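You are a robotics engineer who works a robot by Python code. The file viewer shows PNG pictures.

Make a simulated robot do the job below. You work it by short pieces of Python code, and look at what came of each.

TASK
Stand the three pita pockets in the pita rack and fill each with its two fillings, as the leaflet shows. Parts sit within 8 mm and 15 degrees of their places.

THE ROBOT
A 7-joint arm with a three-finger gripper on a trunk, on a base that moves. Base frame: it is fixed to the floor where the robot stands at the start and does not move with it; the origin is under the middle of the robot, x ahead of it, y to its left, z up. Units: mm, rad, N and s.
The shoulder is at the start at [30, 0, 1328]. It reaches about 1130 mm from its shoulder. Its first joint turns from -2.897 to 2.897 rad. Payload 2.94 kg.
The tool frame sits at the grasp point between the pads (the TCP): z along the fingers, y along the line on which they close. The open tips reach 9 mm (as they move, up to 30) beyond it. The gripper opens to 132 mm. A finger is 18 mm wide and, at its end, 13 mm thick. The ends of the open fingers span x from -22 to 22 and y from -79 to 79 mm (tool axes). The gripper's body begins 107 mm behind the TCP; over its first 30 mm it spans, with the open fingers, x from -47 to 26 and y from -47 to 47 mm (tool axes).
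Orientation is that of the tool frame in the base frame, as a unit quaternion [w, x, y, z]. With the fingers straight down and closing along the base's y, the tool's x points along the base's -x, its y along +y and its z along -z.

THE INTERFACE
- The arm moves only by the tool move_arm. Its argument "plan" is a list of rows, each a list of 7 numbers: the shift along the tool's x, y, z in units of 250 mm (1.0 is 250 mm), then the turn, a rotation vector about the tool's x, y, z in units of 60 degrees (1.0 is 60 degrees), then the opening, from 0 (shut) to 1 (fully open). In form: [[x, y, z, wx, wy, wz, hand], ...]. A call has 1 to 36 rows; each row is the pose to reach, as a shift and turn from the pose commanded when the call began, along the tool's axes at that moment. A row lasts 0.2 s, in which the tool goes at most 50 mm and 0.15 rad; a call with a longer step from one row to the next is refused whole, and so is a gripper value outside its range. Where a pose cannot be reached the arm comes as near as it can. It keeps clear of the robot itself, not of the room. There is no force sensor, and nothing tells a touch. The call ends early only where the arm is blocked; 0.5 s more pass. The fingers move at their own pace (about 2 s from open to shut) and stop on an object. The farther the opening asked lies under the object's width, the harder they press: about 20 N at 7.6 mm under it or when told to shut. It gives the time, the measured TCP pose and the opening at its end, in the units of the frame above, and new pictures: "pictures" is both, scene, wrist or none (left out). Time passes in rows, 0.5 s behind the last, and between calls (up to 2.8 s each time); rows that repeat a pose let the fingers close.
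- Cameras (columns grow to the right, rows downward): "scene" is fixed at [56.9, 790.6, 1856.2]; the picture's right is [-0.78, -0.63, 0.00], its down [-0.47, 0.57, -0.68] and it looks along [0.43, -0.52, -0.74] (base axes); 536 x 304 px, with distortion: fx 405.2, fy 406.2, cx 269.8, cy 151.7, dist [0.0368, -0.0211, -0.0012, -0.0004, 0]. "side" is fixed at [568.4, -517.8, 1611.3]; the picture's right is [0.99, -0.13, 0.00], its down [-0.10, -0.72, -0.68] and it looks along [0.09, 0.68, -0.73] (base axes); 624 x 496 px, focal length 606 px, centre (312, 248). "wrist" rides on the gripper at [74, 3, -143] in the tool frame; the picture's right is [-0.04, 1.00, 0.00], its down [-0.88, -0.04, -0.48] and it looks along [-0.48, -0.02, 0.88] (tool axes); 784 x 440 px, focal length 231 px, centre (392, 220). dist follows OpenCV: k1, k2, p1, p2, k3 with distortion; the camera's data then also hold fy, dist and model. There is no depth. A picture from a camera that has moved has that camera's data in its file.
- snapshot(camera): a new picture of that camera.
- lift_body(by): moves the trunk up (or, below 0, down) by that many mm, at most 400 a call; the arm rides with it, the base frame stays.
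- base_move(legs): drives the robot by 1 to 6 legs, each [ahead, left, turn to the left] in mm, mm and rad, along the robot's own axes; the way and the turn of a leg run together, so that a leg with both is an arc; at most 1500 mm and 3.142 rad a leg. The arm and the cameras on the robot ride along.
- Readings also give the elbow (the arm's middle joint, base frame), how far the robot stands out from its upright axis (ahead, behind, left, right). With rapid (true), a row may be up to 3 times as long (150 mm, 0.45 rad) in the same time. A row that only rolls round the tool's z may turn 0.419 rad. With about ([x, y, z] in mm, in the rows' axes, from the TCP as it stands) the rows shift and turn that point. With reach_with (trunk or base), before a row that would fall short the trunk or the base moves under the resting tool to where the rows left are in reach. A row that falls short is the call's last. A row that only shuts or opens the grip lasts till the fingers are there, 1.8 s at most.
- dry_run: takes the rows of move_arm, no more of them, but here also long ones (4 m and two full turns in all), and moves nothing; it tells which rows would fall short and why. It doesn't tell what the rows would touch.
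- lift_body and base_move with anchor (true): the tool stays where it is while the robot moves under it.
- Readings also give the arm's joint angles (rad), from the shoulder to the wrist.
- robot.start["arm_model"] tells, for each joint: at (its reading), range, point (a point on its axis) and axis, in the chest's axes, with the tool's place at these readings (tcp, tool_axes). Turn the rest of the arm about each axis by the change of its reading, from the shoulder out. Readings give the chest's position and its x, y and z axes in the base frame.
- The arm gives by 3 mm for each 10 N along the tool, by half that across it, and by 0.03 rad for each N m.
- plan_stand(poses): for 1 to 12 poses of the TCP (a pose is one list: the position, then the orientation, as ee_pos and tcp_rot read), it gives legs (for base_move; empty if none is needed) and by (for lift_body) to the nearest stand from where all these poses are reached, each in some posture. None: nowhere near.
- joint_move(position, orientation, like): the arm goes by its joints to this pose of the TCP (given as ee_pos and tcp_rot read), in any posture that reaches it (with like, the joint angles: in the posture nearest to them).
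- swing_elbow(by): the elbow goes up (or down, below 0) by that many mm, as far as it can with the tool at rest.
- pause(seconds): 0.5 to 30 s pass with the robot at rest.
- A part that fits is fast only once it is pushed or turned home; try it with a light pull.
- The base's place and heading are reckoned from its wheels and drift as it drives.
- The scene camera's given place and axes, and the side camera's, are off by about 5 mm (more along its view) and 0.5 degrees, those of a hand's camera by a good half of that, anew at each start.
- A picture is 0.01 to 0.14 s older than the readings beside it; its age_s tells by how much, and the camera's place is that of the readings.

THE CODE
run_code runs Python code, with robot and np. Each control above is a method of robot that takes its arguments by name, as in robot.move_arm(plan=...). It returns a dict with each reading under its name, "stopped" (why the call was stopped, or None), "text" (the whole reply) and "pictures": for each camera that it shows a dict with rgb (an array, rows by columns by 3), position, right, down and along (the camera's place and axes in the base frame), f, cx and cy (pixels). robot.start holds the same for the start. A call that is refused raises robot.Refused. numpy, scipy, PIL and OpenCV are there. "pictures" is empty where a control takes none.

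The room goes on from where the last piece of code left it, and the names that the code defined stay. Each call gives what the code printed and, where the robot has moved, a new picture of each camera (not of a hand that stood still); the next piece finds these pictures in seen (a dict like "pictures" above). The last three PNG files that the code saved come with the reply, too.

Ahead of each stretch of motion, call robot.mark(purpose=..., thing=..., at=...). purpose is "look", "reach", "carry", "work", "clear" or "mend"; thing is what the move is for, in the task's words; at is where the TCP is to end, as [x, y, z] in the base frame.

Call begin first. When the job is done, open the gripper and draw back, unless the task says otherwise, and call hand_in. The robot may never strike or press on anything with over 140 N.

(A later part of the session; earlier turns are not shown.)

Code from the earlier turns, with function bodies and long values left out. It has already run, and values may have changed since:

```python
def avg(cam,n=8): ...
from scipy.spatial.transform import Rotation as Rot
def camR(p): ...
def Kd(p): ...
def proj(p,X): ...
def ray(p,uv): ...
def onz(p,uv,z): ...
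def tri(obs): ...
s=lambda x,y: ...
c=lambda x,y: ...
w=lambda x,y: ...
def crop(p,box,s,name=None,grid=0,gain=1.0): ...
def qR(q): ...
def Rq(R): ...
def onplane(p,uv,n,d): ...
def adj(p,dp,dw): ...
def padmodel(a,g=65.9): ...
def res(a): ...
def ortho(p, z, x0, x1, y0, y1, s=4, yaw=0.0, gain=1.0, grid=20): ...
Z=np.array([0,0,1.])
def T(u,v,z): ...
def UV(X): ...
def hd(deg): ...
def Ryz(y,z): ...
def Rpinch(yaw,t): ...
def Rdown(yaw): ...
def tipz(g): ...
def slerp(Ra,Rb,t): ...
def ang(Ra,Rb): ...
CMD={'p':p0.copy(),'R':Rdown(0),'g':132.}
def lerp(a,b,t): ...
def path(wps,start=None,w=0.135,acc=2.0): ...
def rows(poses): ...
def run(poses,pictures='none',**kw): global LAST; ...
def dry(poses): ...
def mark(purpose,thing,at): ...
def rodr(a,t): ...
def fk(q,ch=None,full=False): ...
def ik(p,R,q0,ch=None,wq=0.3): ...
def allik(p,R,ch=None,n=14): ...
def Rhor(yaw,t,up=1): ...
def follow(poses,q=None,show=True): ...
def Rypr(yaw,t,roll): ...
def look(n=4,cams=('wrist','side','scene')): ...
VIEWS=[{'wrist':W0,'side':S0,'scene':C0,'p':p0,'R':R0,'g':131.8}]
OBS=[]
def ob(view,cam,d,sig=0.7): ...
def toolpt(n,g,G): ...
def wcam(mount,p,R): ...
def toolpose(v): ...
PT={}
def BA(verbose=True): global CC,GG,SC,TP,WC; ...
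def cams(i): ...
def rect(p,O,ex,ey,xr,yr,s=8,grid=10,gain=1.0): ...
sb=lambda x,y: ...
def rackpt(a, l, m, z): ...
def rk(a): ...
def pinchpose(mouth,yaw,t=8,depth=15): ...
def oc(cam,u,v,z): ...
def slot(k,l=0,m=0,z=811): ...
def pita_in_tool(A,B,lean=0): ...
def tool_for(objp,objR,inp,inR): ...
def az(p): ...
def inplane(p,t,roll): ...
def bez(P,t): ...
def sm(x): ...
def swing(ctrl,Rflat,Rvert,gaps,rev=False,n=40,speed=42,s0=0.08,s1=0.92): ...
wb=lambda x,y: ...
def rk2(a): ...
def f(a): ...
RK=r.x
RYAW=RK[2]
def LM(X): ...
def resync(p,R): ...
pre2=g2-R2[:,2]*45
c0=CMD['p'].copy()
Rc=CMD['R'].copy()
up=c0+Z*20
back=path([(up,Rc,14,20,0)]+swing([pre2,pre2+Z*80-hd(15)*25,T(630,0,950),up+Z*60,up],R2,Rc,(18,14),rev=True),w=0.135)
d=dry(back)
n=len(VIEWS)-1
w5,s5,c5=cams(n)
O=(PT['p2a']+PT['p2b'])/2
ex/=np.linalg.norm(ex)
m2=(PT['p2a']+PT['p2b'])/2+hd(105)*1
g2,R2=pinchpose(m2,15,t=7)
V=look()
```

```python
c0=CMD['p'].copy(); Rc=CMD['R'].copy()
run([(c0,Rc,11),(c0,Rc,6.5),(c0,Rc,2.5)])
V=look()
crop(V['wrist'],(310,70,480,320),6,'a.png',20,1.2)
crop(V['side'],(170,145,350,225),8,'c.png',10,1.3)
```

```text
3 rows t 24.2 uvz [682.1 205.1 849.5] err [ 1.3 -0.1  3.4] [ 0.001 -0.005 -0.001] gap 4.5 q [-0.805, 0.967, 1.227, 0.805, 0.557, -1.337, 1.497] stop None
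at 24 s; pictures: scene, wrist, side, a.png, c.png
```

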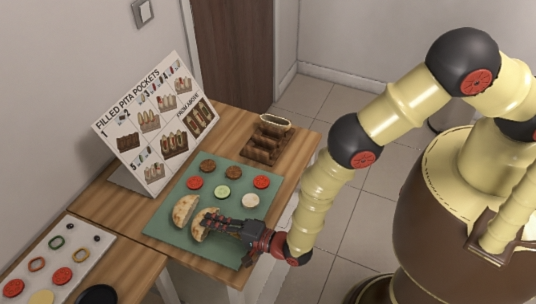

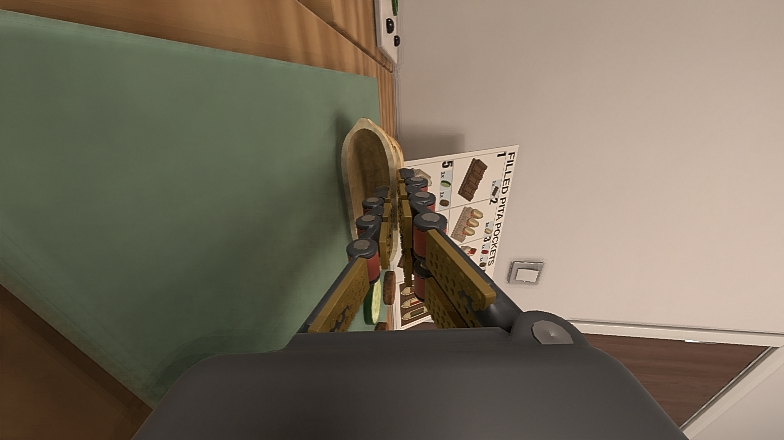

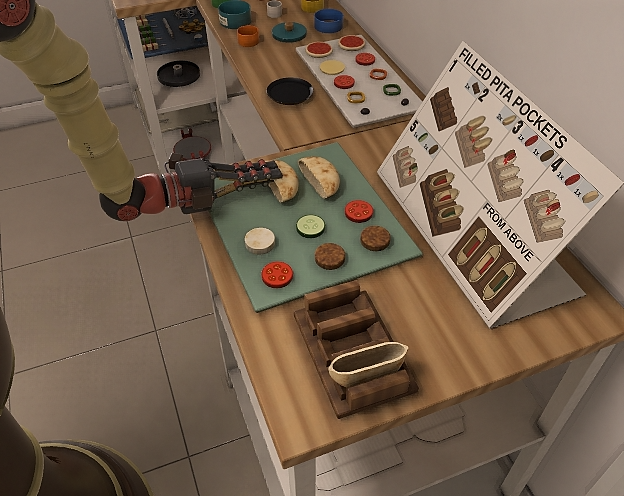

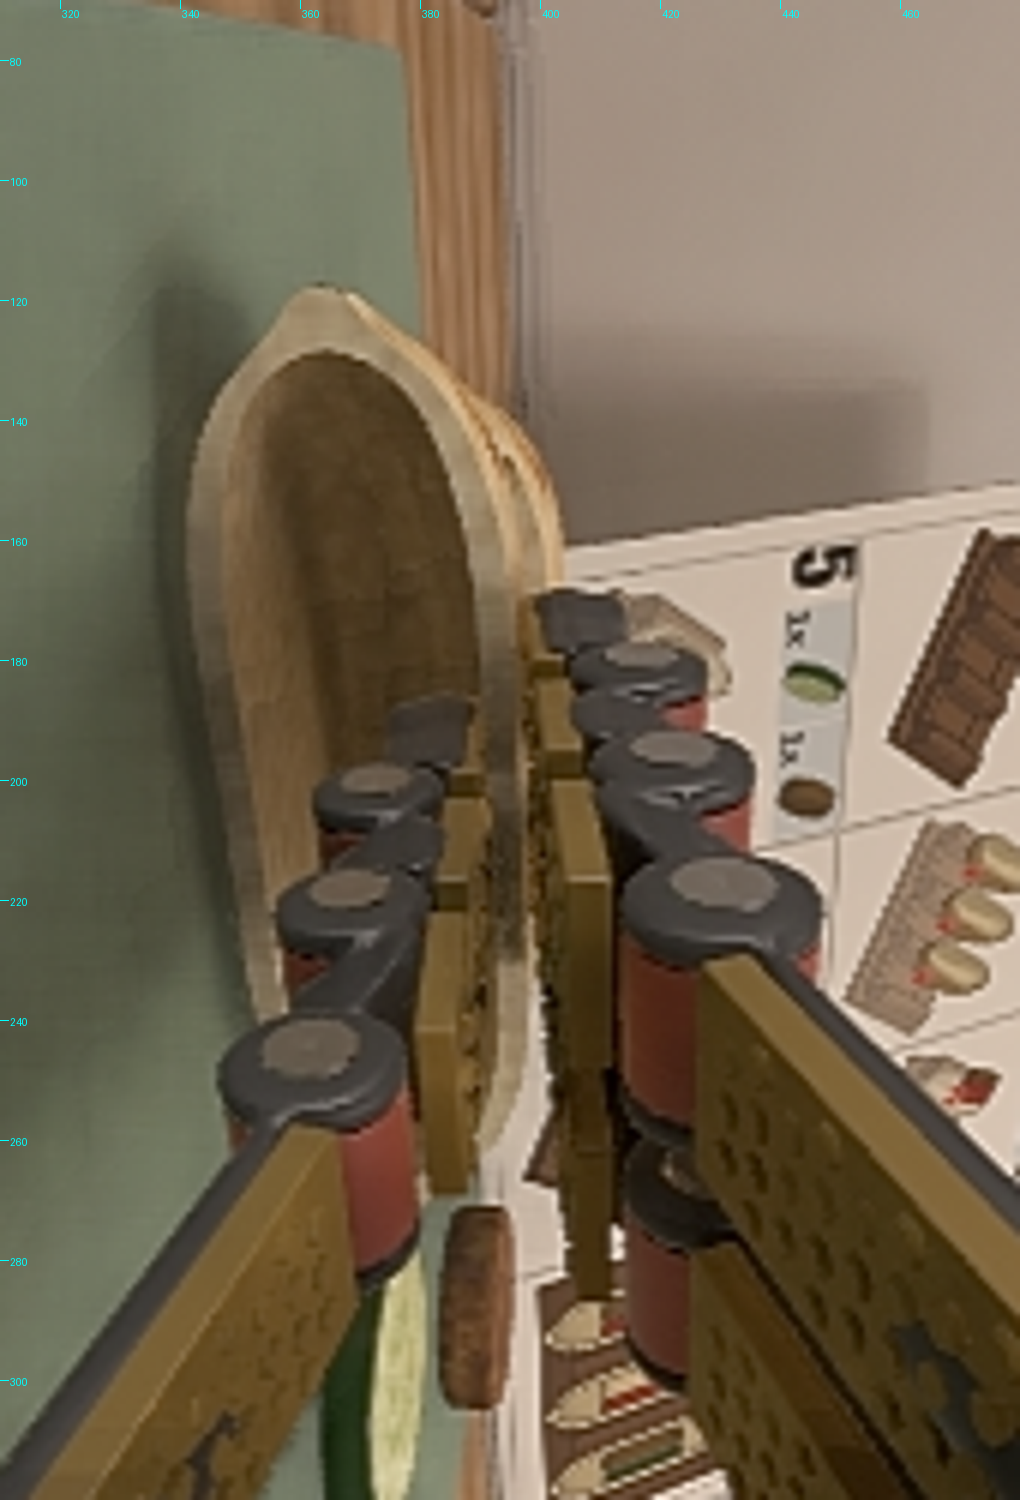

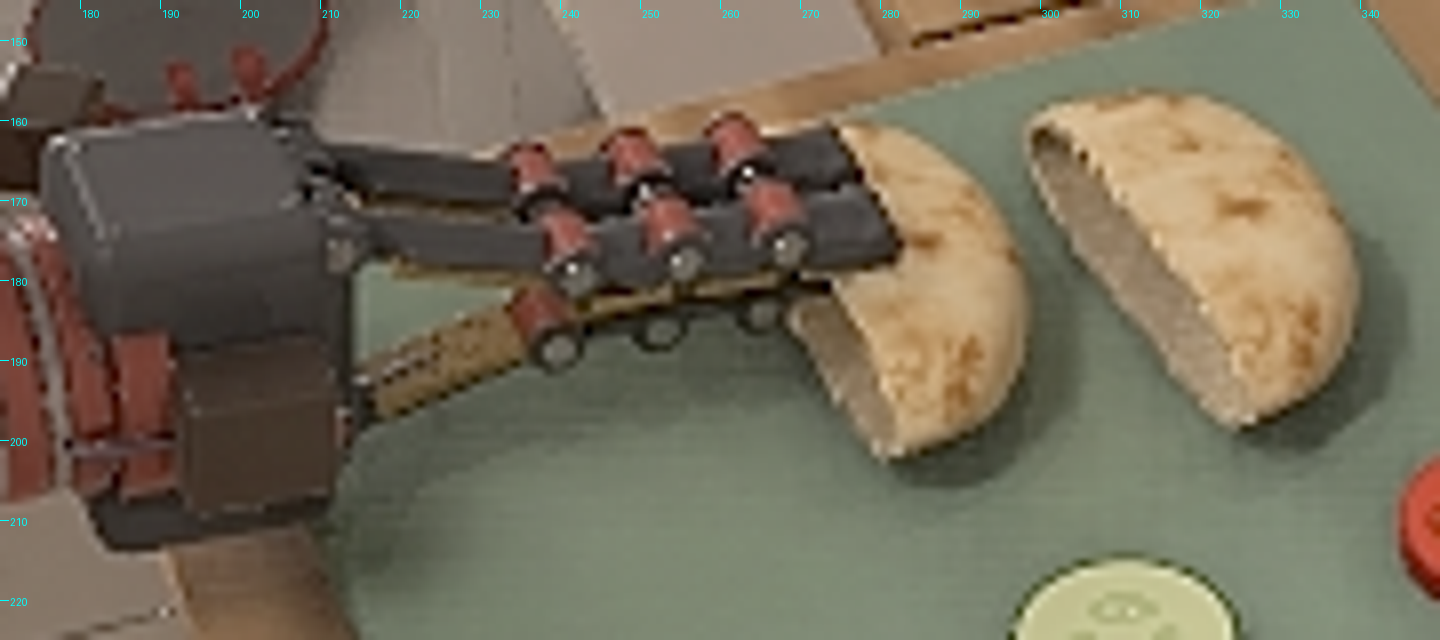

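```python
ip0,iR0=np.array([0,-16.5,9.]),np.eye(3)
hov,Rh=tool_for(slot(1,z=913),Rdown(RYAW),ip0,iR0)
c0=CMD['p'].copy()
ps=path(swing([c0,c0+Z*110,T(665,20,955),hov+Z*55,hov],CMD['R'],Rh,(2.5,2.5)),w=0.135)
d=dry(ps)
if 'every row' in d['text']:
    mark('carry','second pita pocket',hov)
    run(ps); V=look()
    crop(V['wrist'],(270,90,520,300),6,'a.png',10,1.3)
    crop(V['side'],(280,260,440,400),8,'b.png',10,1.3)
    crop(V['scene'],(235,85,315,165),12,'c.png',10,1.3)
```

```text
every row is in reach
20 rows t 28.9 uvz [ 670.5 -177.9  924.9] err [-1.9  0.4  2.9] [ 0.001  0.006 -0.   ] gap 4.0 q [-0.024, 0.681, 0.696, 1.089, 0.002, 0.675, -0.197] stop None
at 29 s; pictures: scene, wrist, side, a.png, b.png, c.png
```

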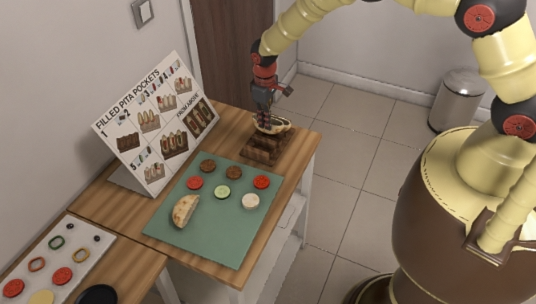

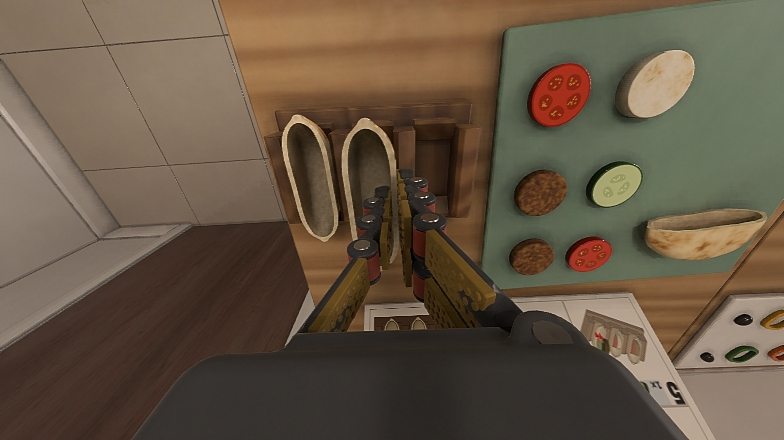

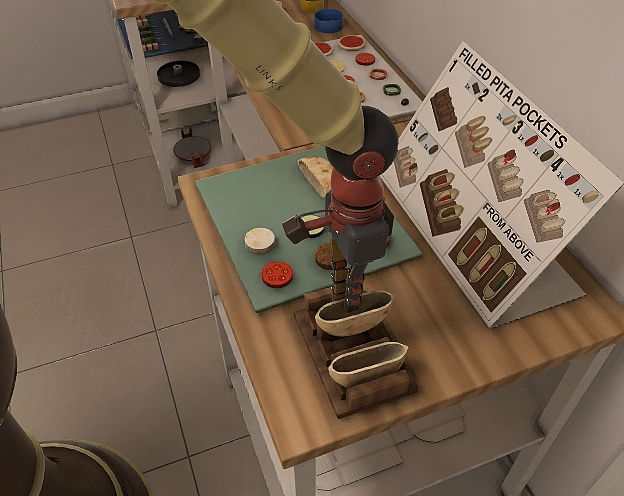

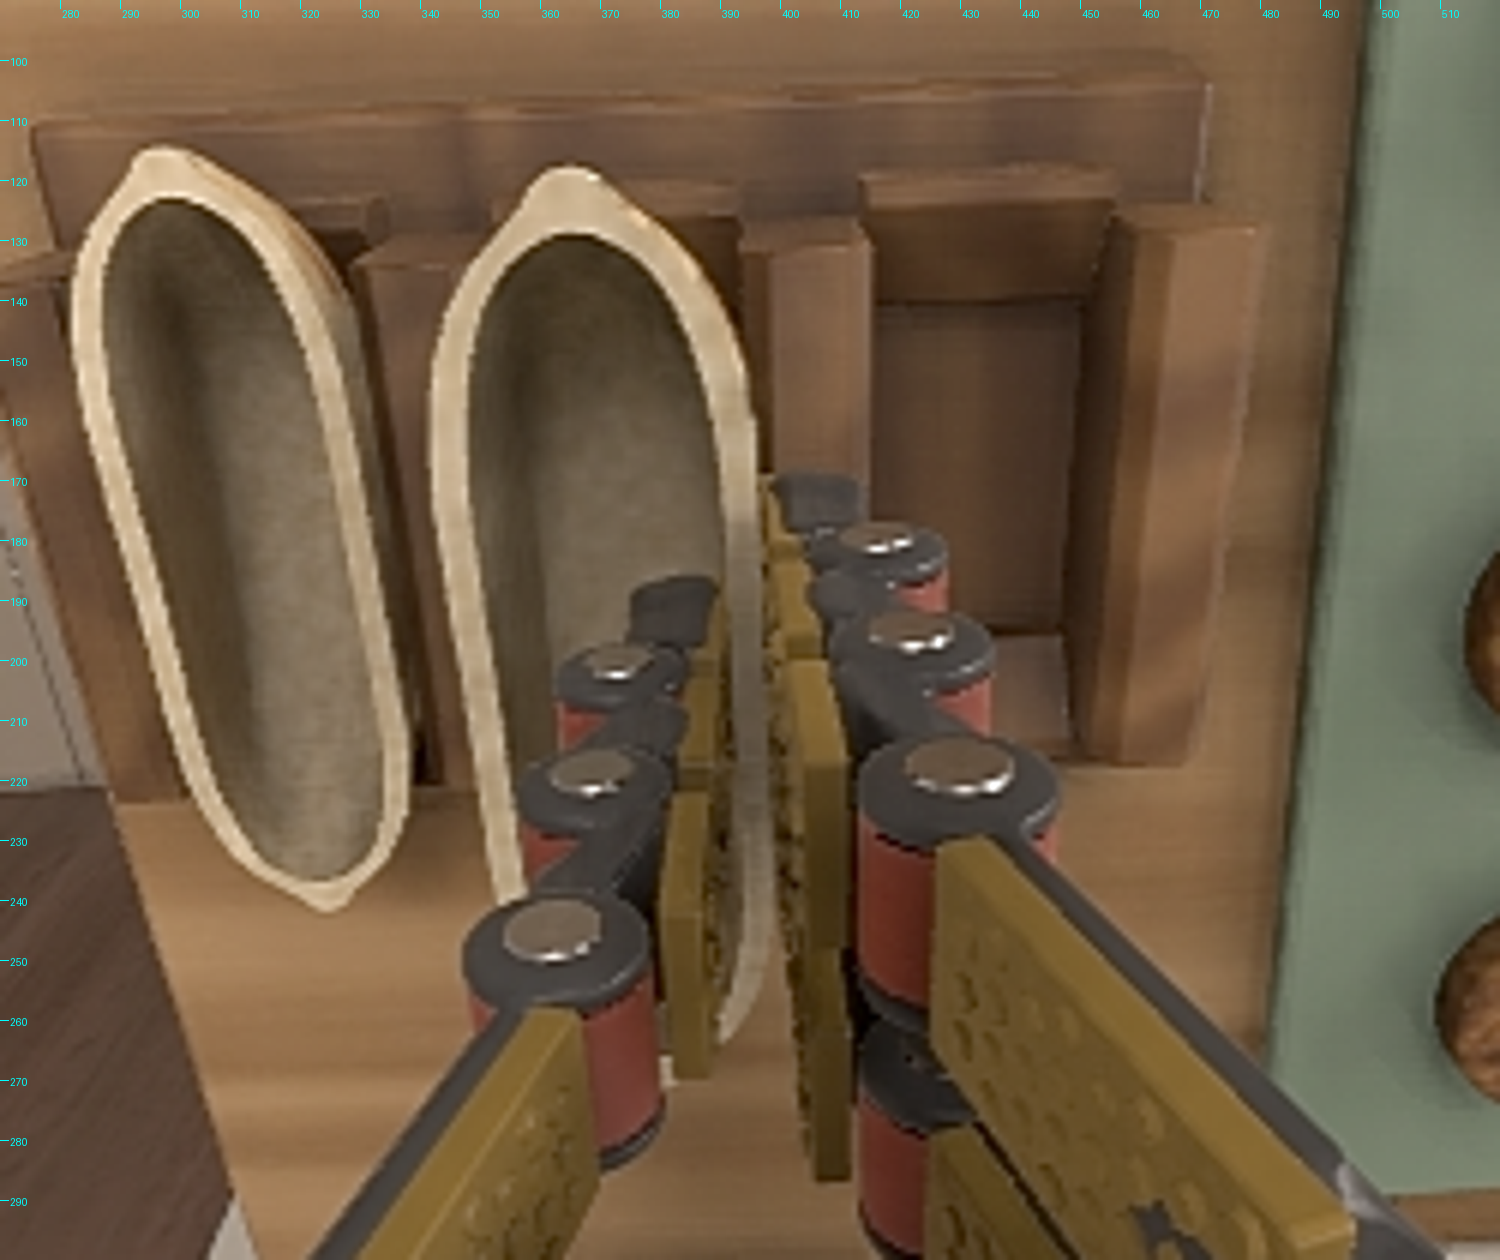

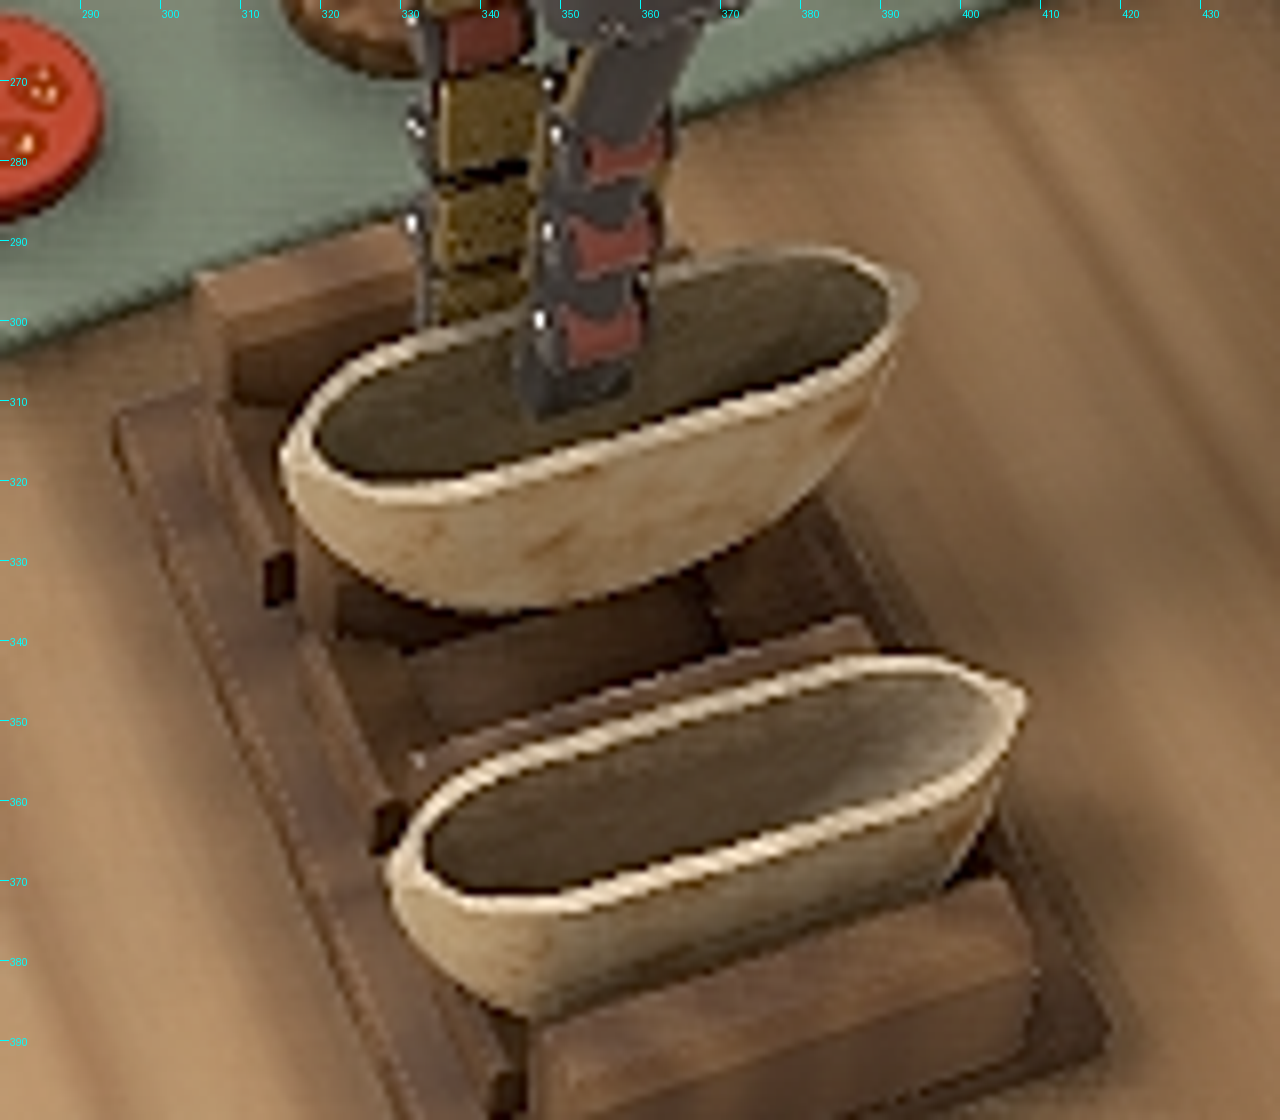

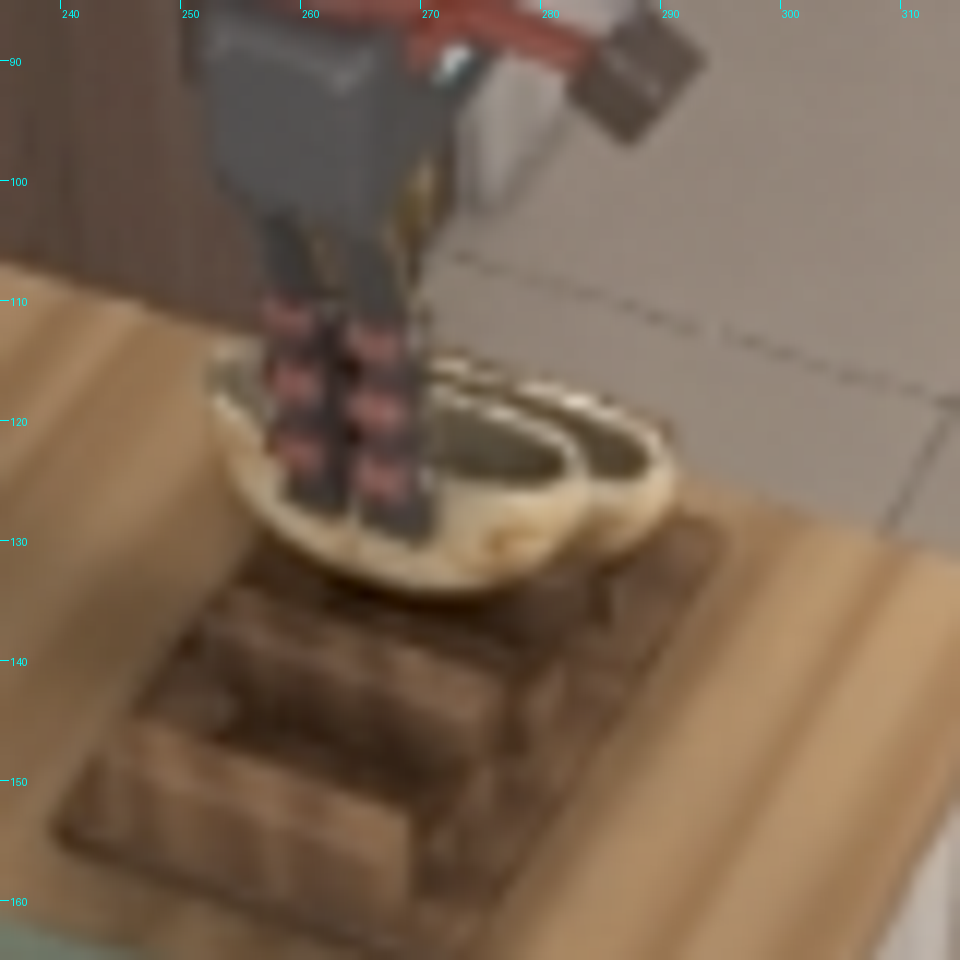

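```python
n=len(VIEWS)-1
ob(n,'wrist',{'h2a':(365,117.9),'h2b':(381,271),'s3a':(296.8,114.5),'s3b':(324.6,241.6),'w0f':(465.3,128.7),'w0b':(457.5,217.3),'w1f':(399,131.8)},0.7)
ob(n,'wrist',{'rackA':(472,104),'rackD':(275.5,111.5)},1.2)
ob(n,'side',{'h2a':(315.2,316.5),'h2b':(394.3,296),'s3a':(328.4,369.3),'s3b':(407.8,347.5)},0.7)
ob(n,'scene',{'h2a':(284,124.7),'h2b':(252.3,115),'s3a':(291.2,124.8)},0.8)
BA(False)
for k in 'h2a h2b s3a s3b w0f w0b w1f w1b rackA rackD'.split(): print(k,LM(PT[k]).round(1))
tp,tR=TP[n]; print(LM(tp),tp-CMD['p'],Rot.from_matrix(tR@CMD['R'].T).as_rotvec()); print(tR.T@(PT['h2a']-tp),tR.T@(PT['h2b']-tp))
w,s_,c_=cams(n)
def orack(p,z,name,s=7,gain=1.4,xr=(-100,100),yr=(-75,75)): rect(p,T(RK[0],RK[1],z),-hd(RYAW+90),hd(RYAW),xr,yr,s,10,gain).save(name)
orack(w,848,'a.png'); orack(w,915,'b.png')
```

```text
h2a [-61.8   2.  917. ]
h2b [ 62.2   2.5 910.4]
s3a [-63.5 -56.9 868.3]
s3b [ 60.  -59.1 862.7]
w0f [-44.8  82.4 850.8]
w0b [ 43.6  82.8 851.7]
w1f [-44.5  23.8 849. ]
w1b [ 42.2  22.2 853.8]
rackA [-62.5  97.9 810. ]
rackD [-63.8 -99.7 809.2]
[ -2.15480346  17.77557556 924.20138913] [-2.38192069  0.77247964  2.20138913] [0.00138196 0.00674441 0.00006451]
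[ 59.63158034 -15.81002658   7.52632861] [-64.39503306 -15.31702986  13.37778954]
at 29 s; pictures: a.png, b.png
```

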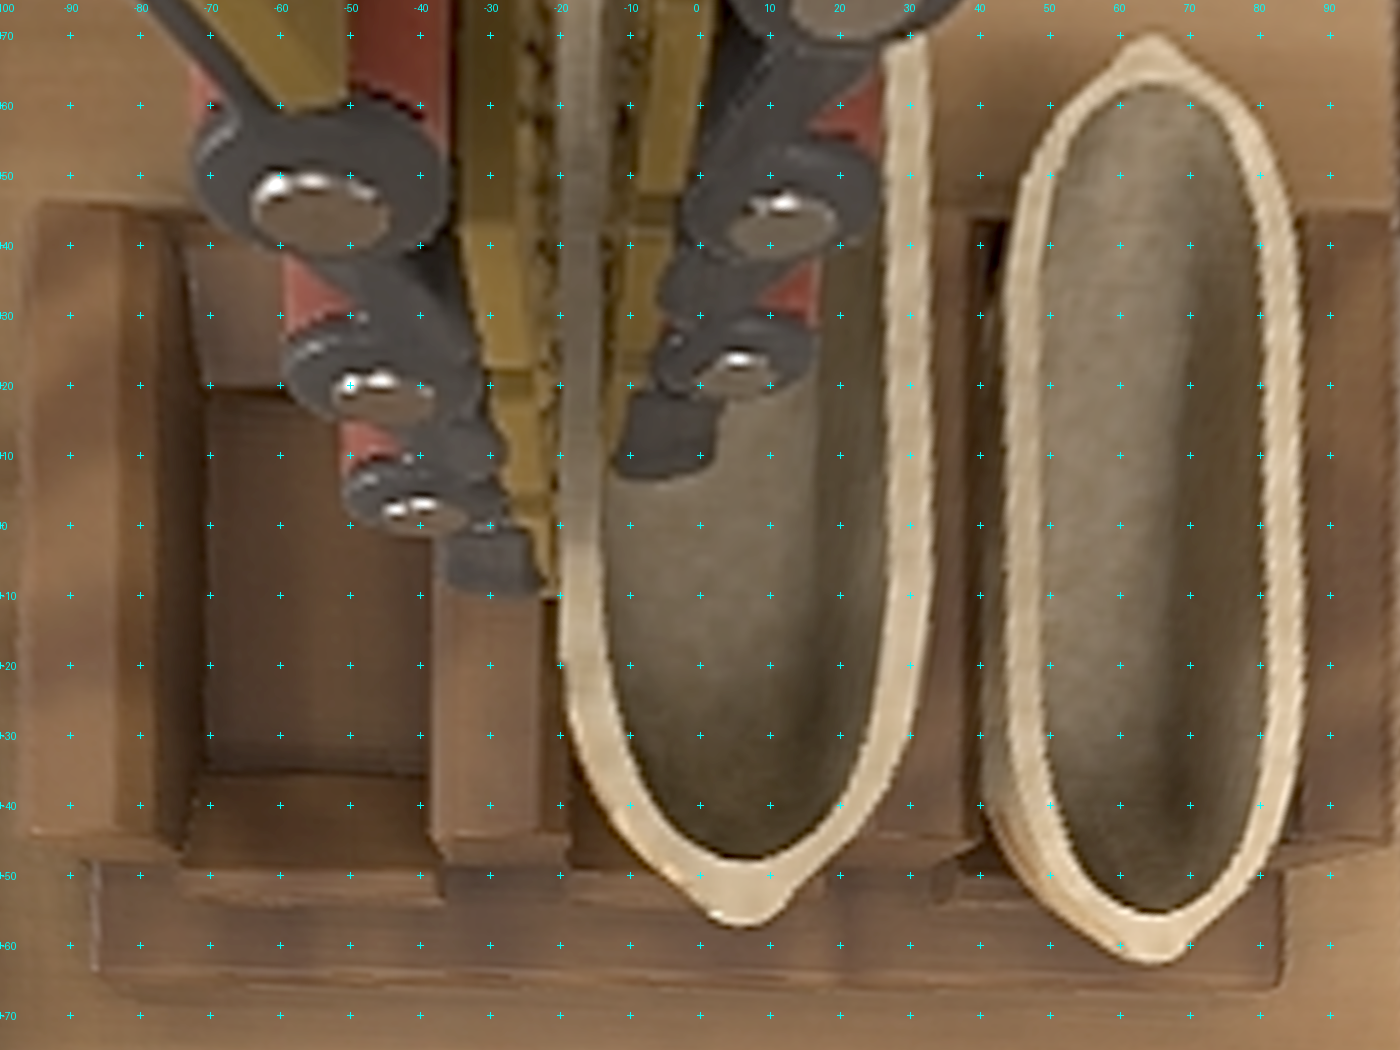

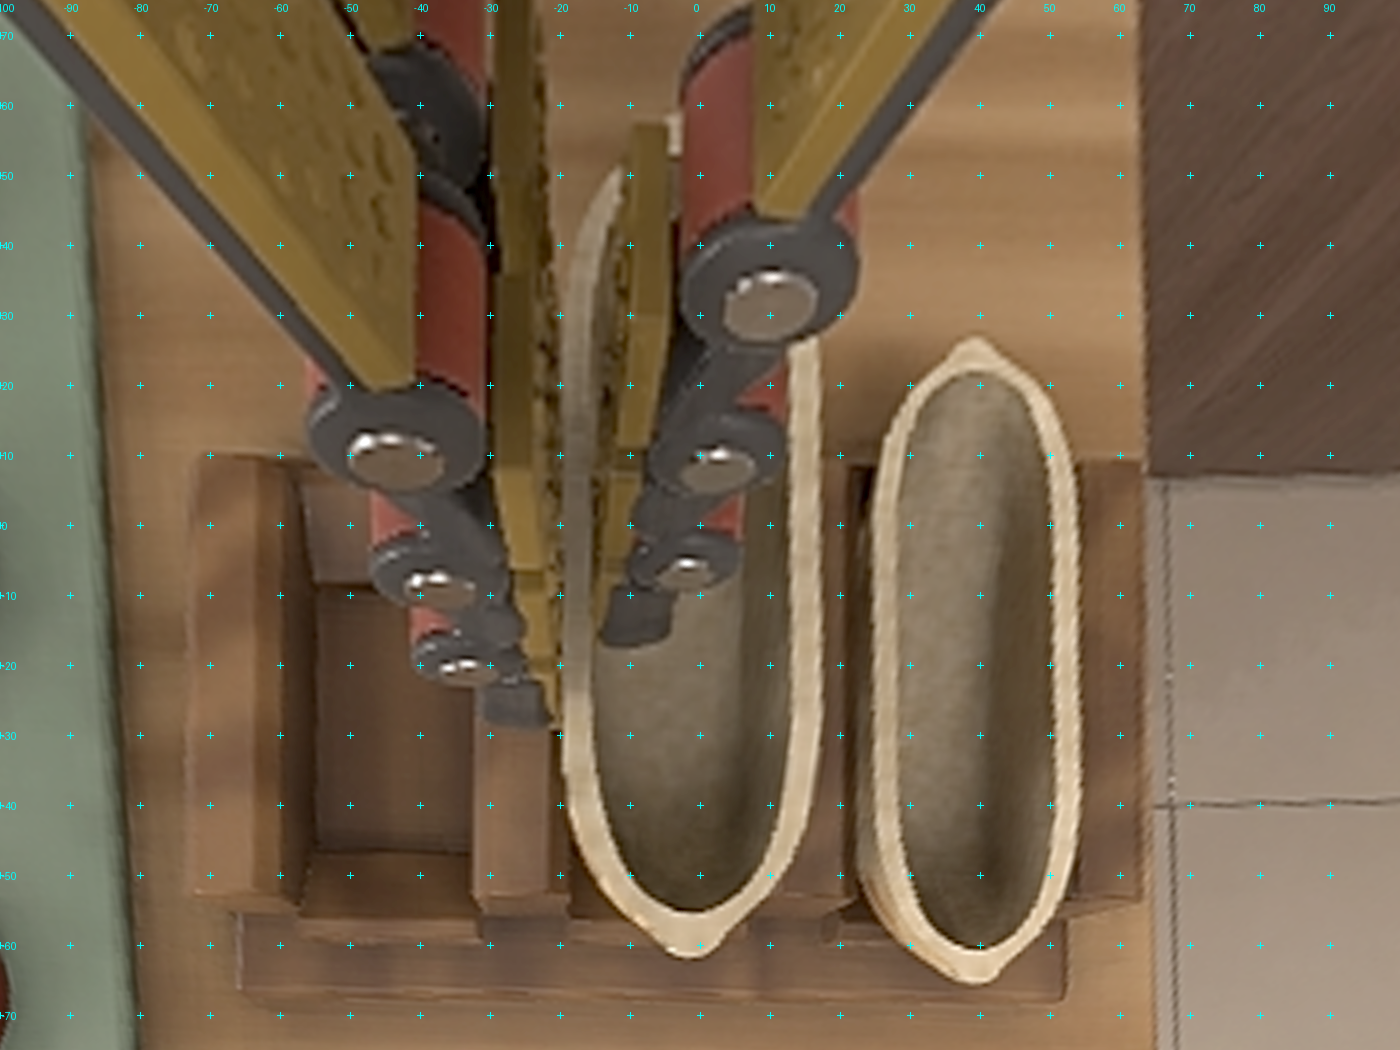

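```python
CMD['p']=tp.copy()
c0=CMD['p'].copy(); Rc=Rot.from_rotvec(hd(RYAW+90)*np.radians(-1.5)).as_matrix()@CMD['R']
pl=c0+hd(RYAW+90)*(-2.4)+hd(RYAW)*(-1.2); pl[2]=868+10.4
mark('carry','second pita pocket',pl)
r=run(path([(pl+Z*34,Rc,2.5,12,5),(pl,Rc,2.5,14)]))
ok=np.linalg.norm(np.array(r['ee_pos'])-pl)<4
m3=(PT['p3a']+PT['p3b'])/2
g3,R3=pinchpose(m3,18.6,t=7); pre3=g3-R3[:,2]*45-np.array([3.5,0.5,-3])
up=pl+Z*20
back=path([(up,Rc,14,20,0)]+swing([pre3,pre3+Z*80-hd(18)*20,T(690,10,950),up+Z*60,up],R3,Rc,(17,14),rev=True),w=0.135)
d=dry(back)
if ok and 'every row' in d['text']:
    mark('clear','second pita pocket',up)
    run([(pl,Rc,14)])
    mark('reach','third pita pocket',pre3)
    run(back)
    V=look()
    crop(V['wrist'],(310,70,480,290),6,'a.png',10,1.2)
    crop(V['side'],(290,280,440,420),8,'b.png',10,1.4)
```

```text
6 rows t 30.2 uvz [ 670.6 -181.1  878. ] err [ 2.2 -0.8 -0.4] [-0.004  0.012 -0.   ] gap 4.0 q [-0.019, 0.754, 0.712, 1.052, 0.005, 0.6, -0.204] stop None
every row is in reach
1 rows t 31.1 uvz [ 670.  -181.8  879. ] err [ 1.8 -1.6  0.6] [ 0.002  0.008 -0.   ] gap 13.6 q [-0.017, 0.754, 0.714, 1.052, 0.014, 0.599, -0.213] stop None
20 rows t 36.3 uvz [709.9 182.8 852.7] err [ 0.4  0.4 -2.4] [-0.     0.007  0.002] gap 16.7 q [-0.689, 0.963, 1.182, 0.857, 0.372, -1.319, 1.524] stop None
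at 36 s; pictures: scene, wrist, side, a.png, b.png
```

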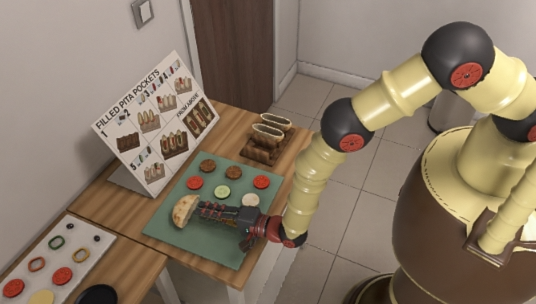

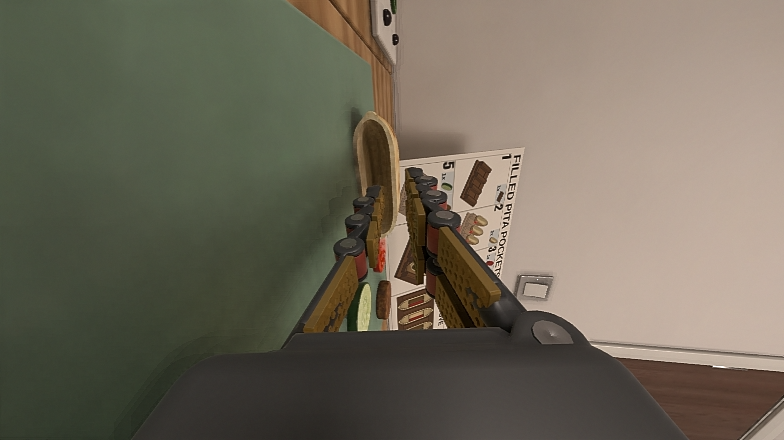

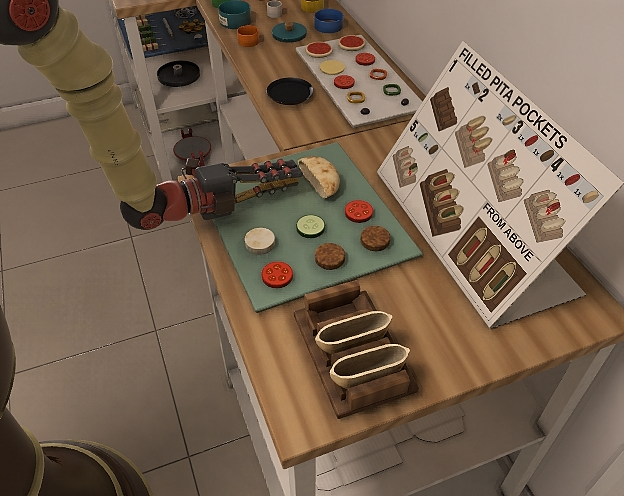

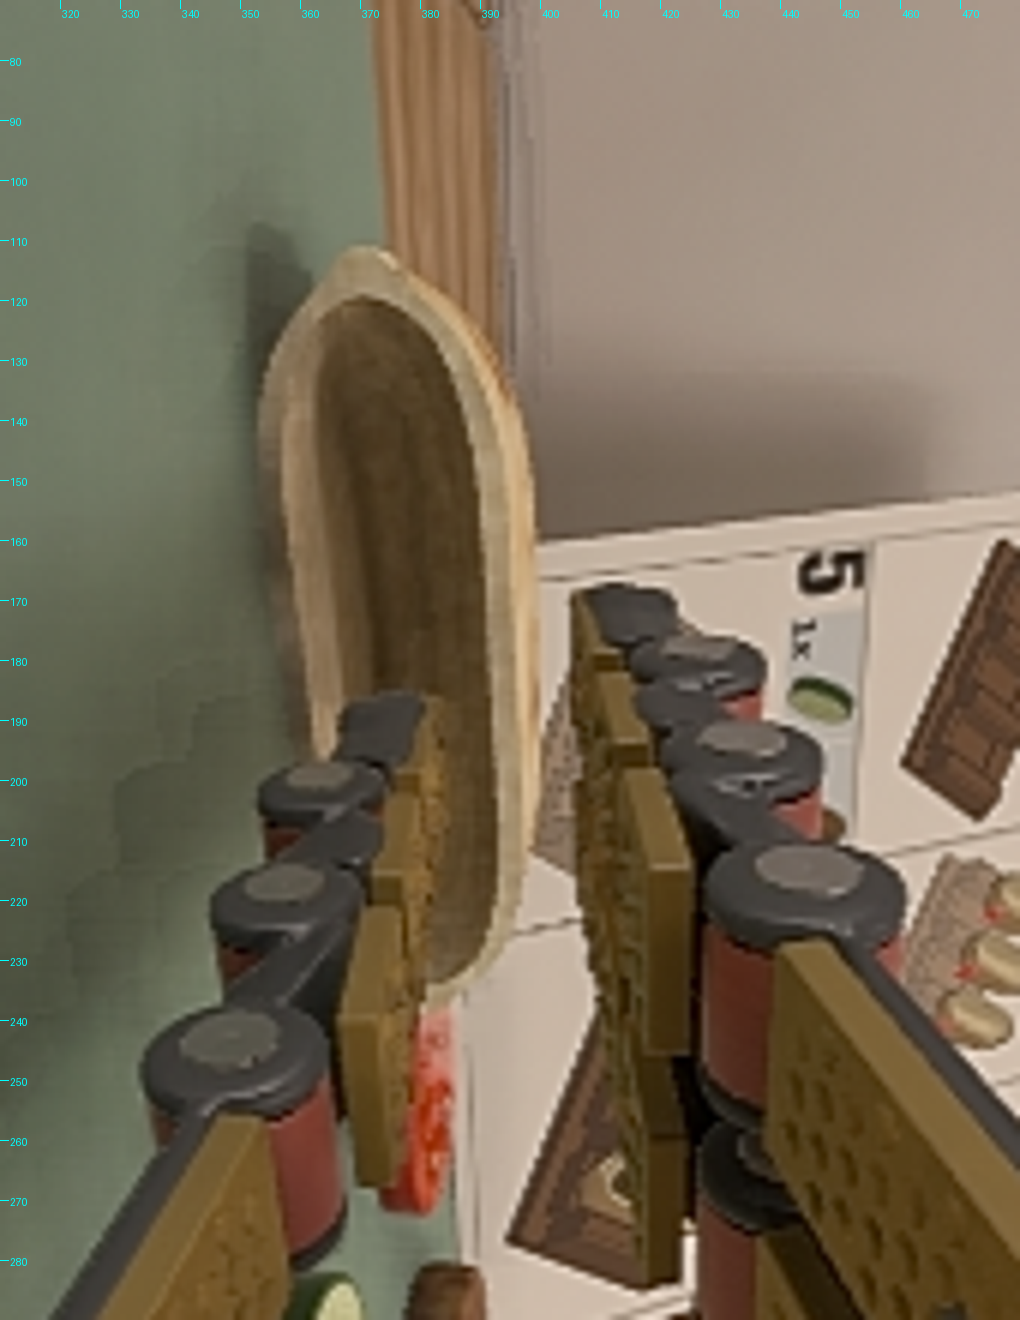

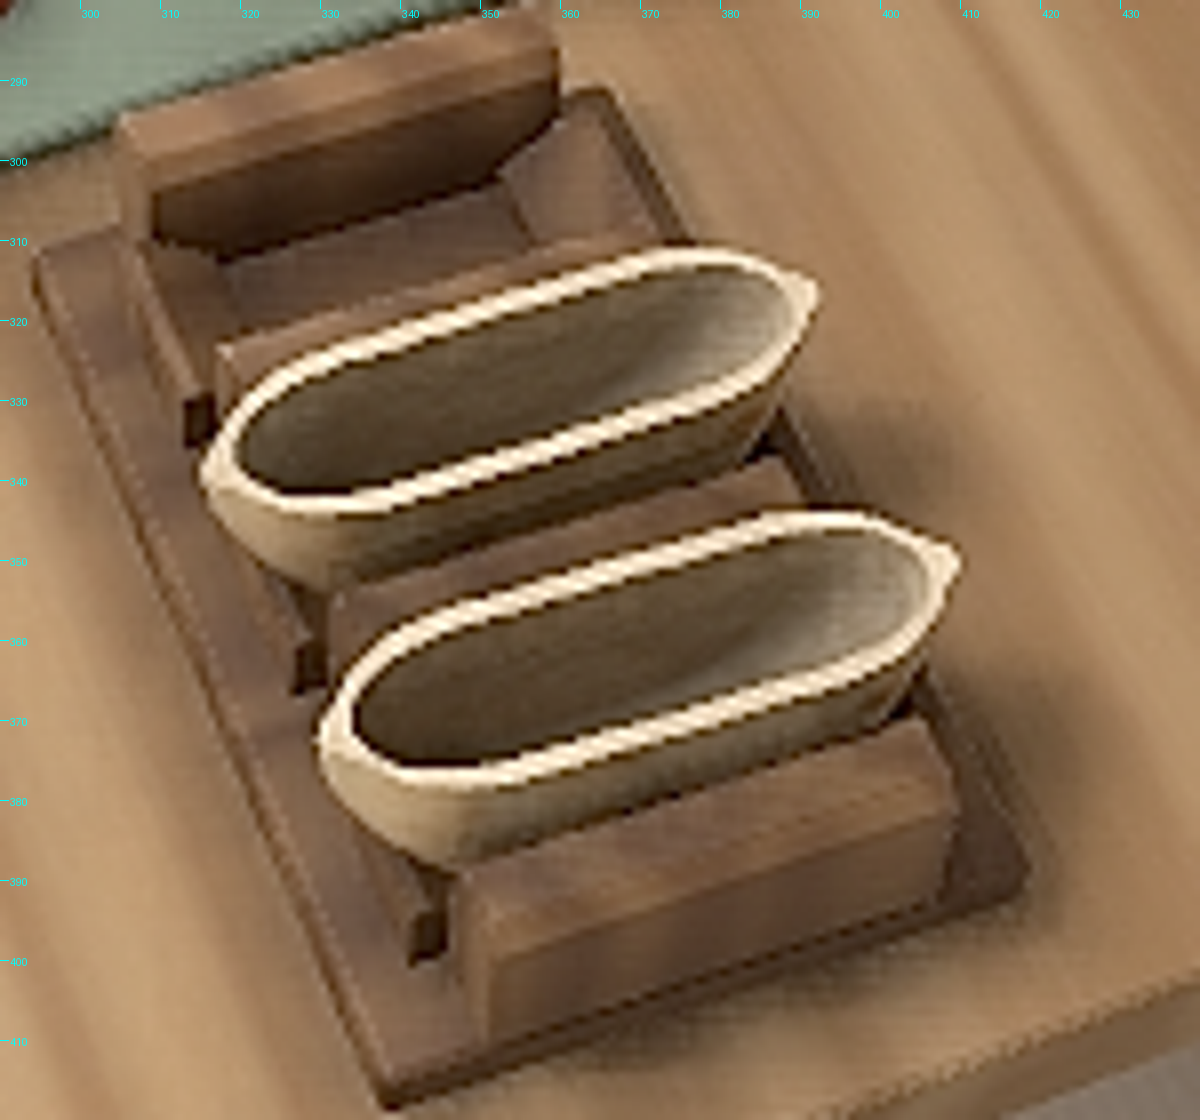

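```python
n=len(VIEWS)-1
ob(n,'wrist',{'p3b':(371,111),'lTL':(525.5,148)},0.9)
BA(False)
w,s_,c_=cams(n)
O=(PT['p3a']+PT['p3b'])/2; ex=PT['p3a']-PT['p3b']; ex[2]=0; ex/=np.linalg.norm(ex); print(UV(O),np.degrees(np.arctan2(ex[1],ex[0]))+90)
O[2]=800
rect(w,O,ex,Z,(-75,75),(0,60),10,10,1.2).save('a.png')
print(TP[n][0]-CMD['p'],Rot.from_matrix(TP[n][1]@CMD['R'].T).as_rotvec())
```

```text
[767.12336069 184.28239074 826.45703754] 18.614642627567534
[ 0.81026232  0.0409945  -2.51155658] [0.00014193 0.00578085 0.00237352]
at 36 s; pictures: a.png
```

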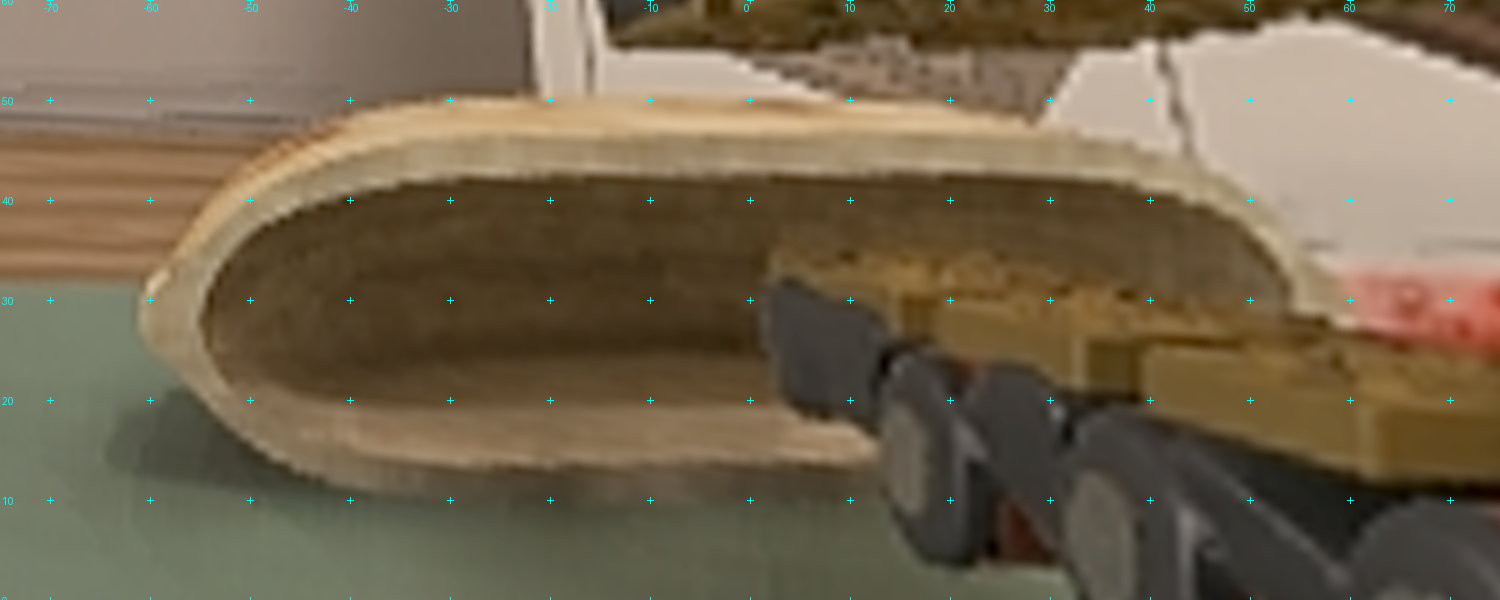

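```python
CMD['p']=TP[n][0].copy(); CMD['R']=Rot.from_rotvec([0,0.006,0.001]).as_matrix()@CMD['R']
m3=(PT['p3a']+PT['p3b'])/2
g3,R3=pinchpose(m3,18.6,t=7); g3[2]+=0.5
mark('reach','third pita pocket',g3)
r=run(path([(g3,R3,17,14)])+[(g3,R3,11),(g3,R3,6.5),(g3,R3,2.5)],pictures='wrist')
crop(r['pictures']['wrist'],(310,70,480,320),4,'c.png',20,1.2)
hov,Rh=tool_for(slot(0,l=-0.8,m=-1.3,z=911),Rdown(RYAW),np.array([0,-16,10.]),iR0)
c0=CMD['p'].copy()
ps=path(swing([c0,c0+Z*110,T(705,30,955),hov+Z*55,hov],CMD['R'],Rh,(2.5,2.5)),w=0.135)
d=dry(ps)
if 'every row' in d['text'] and 3.3<r['finger_gap']<6:
    mark('carry','third pita pocket',hov)
    run(ps); V=look()
    crop(V['wrist'],(210,90,460,300),6,'a.png',10,1.3)
    crop(V['side'],(280,240,440,400),8,'b.png',10,1.3)
```

```text
9 rows t 40.4 uvz [758.4 183.5 850.8] err [ 0.9 -0.1  3.7] [ 0.002 -0.01   0.001] gap 4.3 q [-0.656, 1.051, 1.094, 0.77, 0.347, -1.248, 1.494] stop None
every row is in reach
19 rows t 44.8 uvz [ 676.6 -121.   923. ] err [1.6 0.2 2. ] [ 0.    -0.002  0.002] gap 4.2 q [-0.11, 0.665, 0.681, 1.143, 0.002, 0.646, -0.112] stop None
at 45 s; pictures: scene, wrist, side, c.png, a.png, b.png
```

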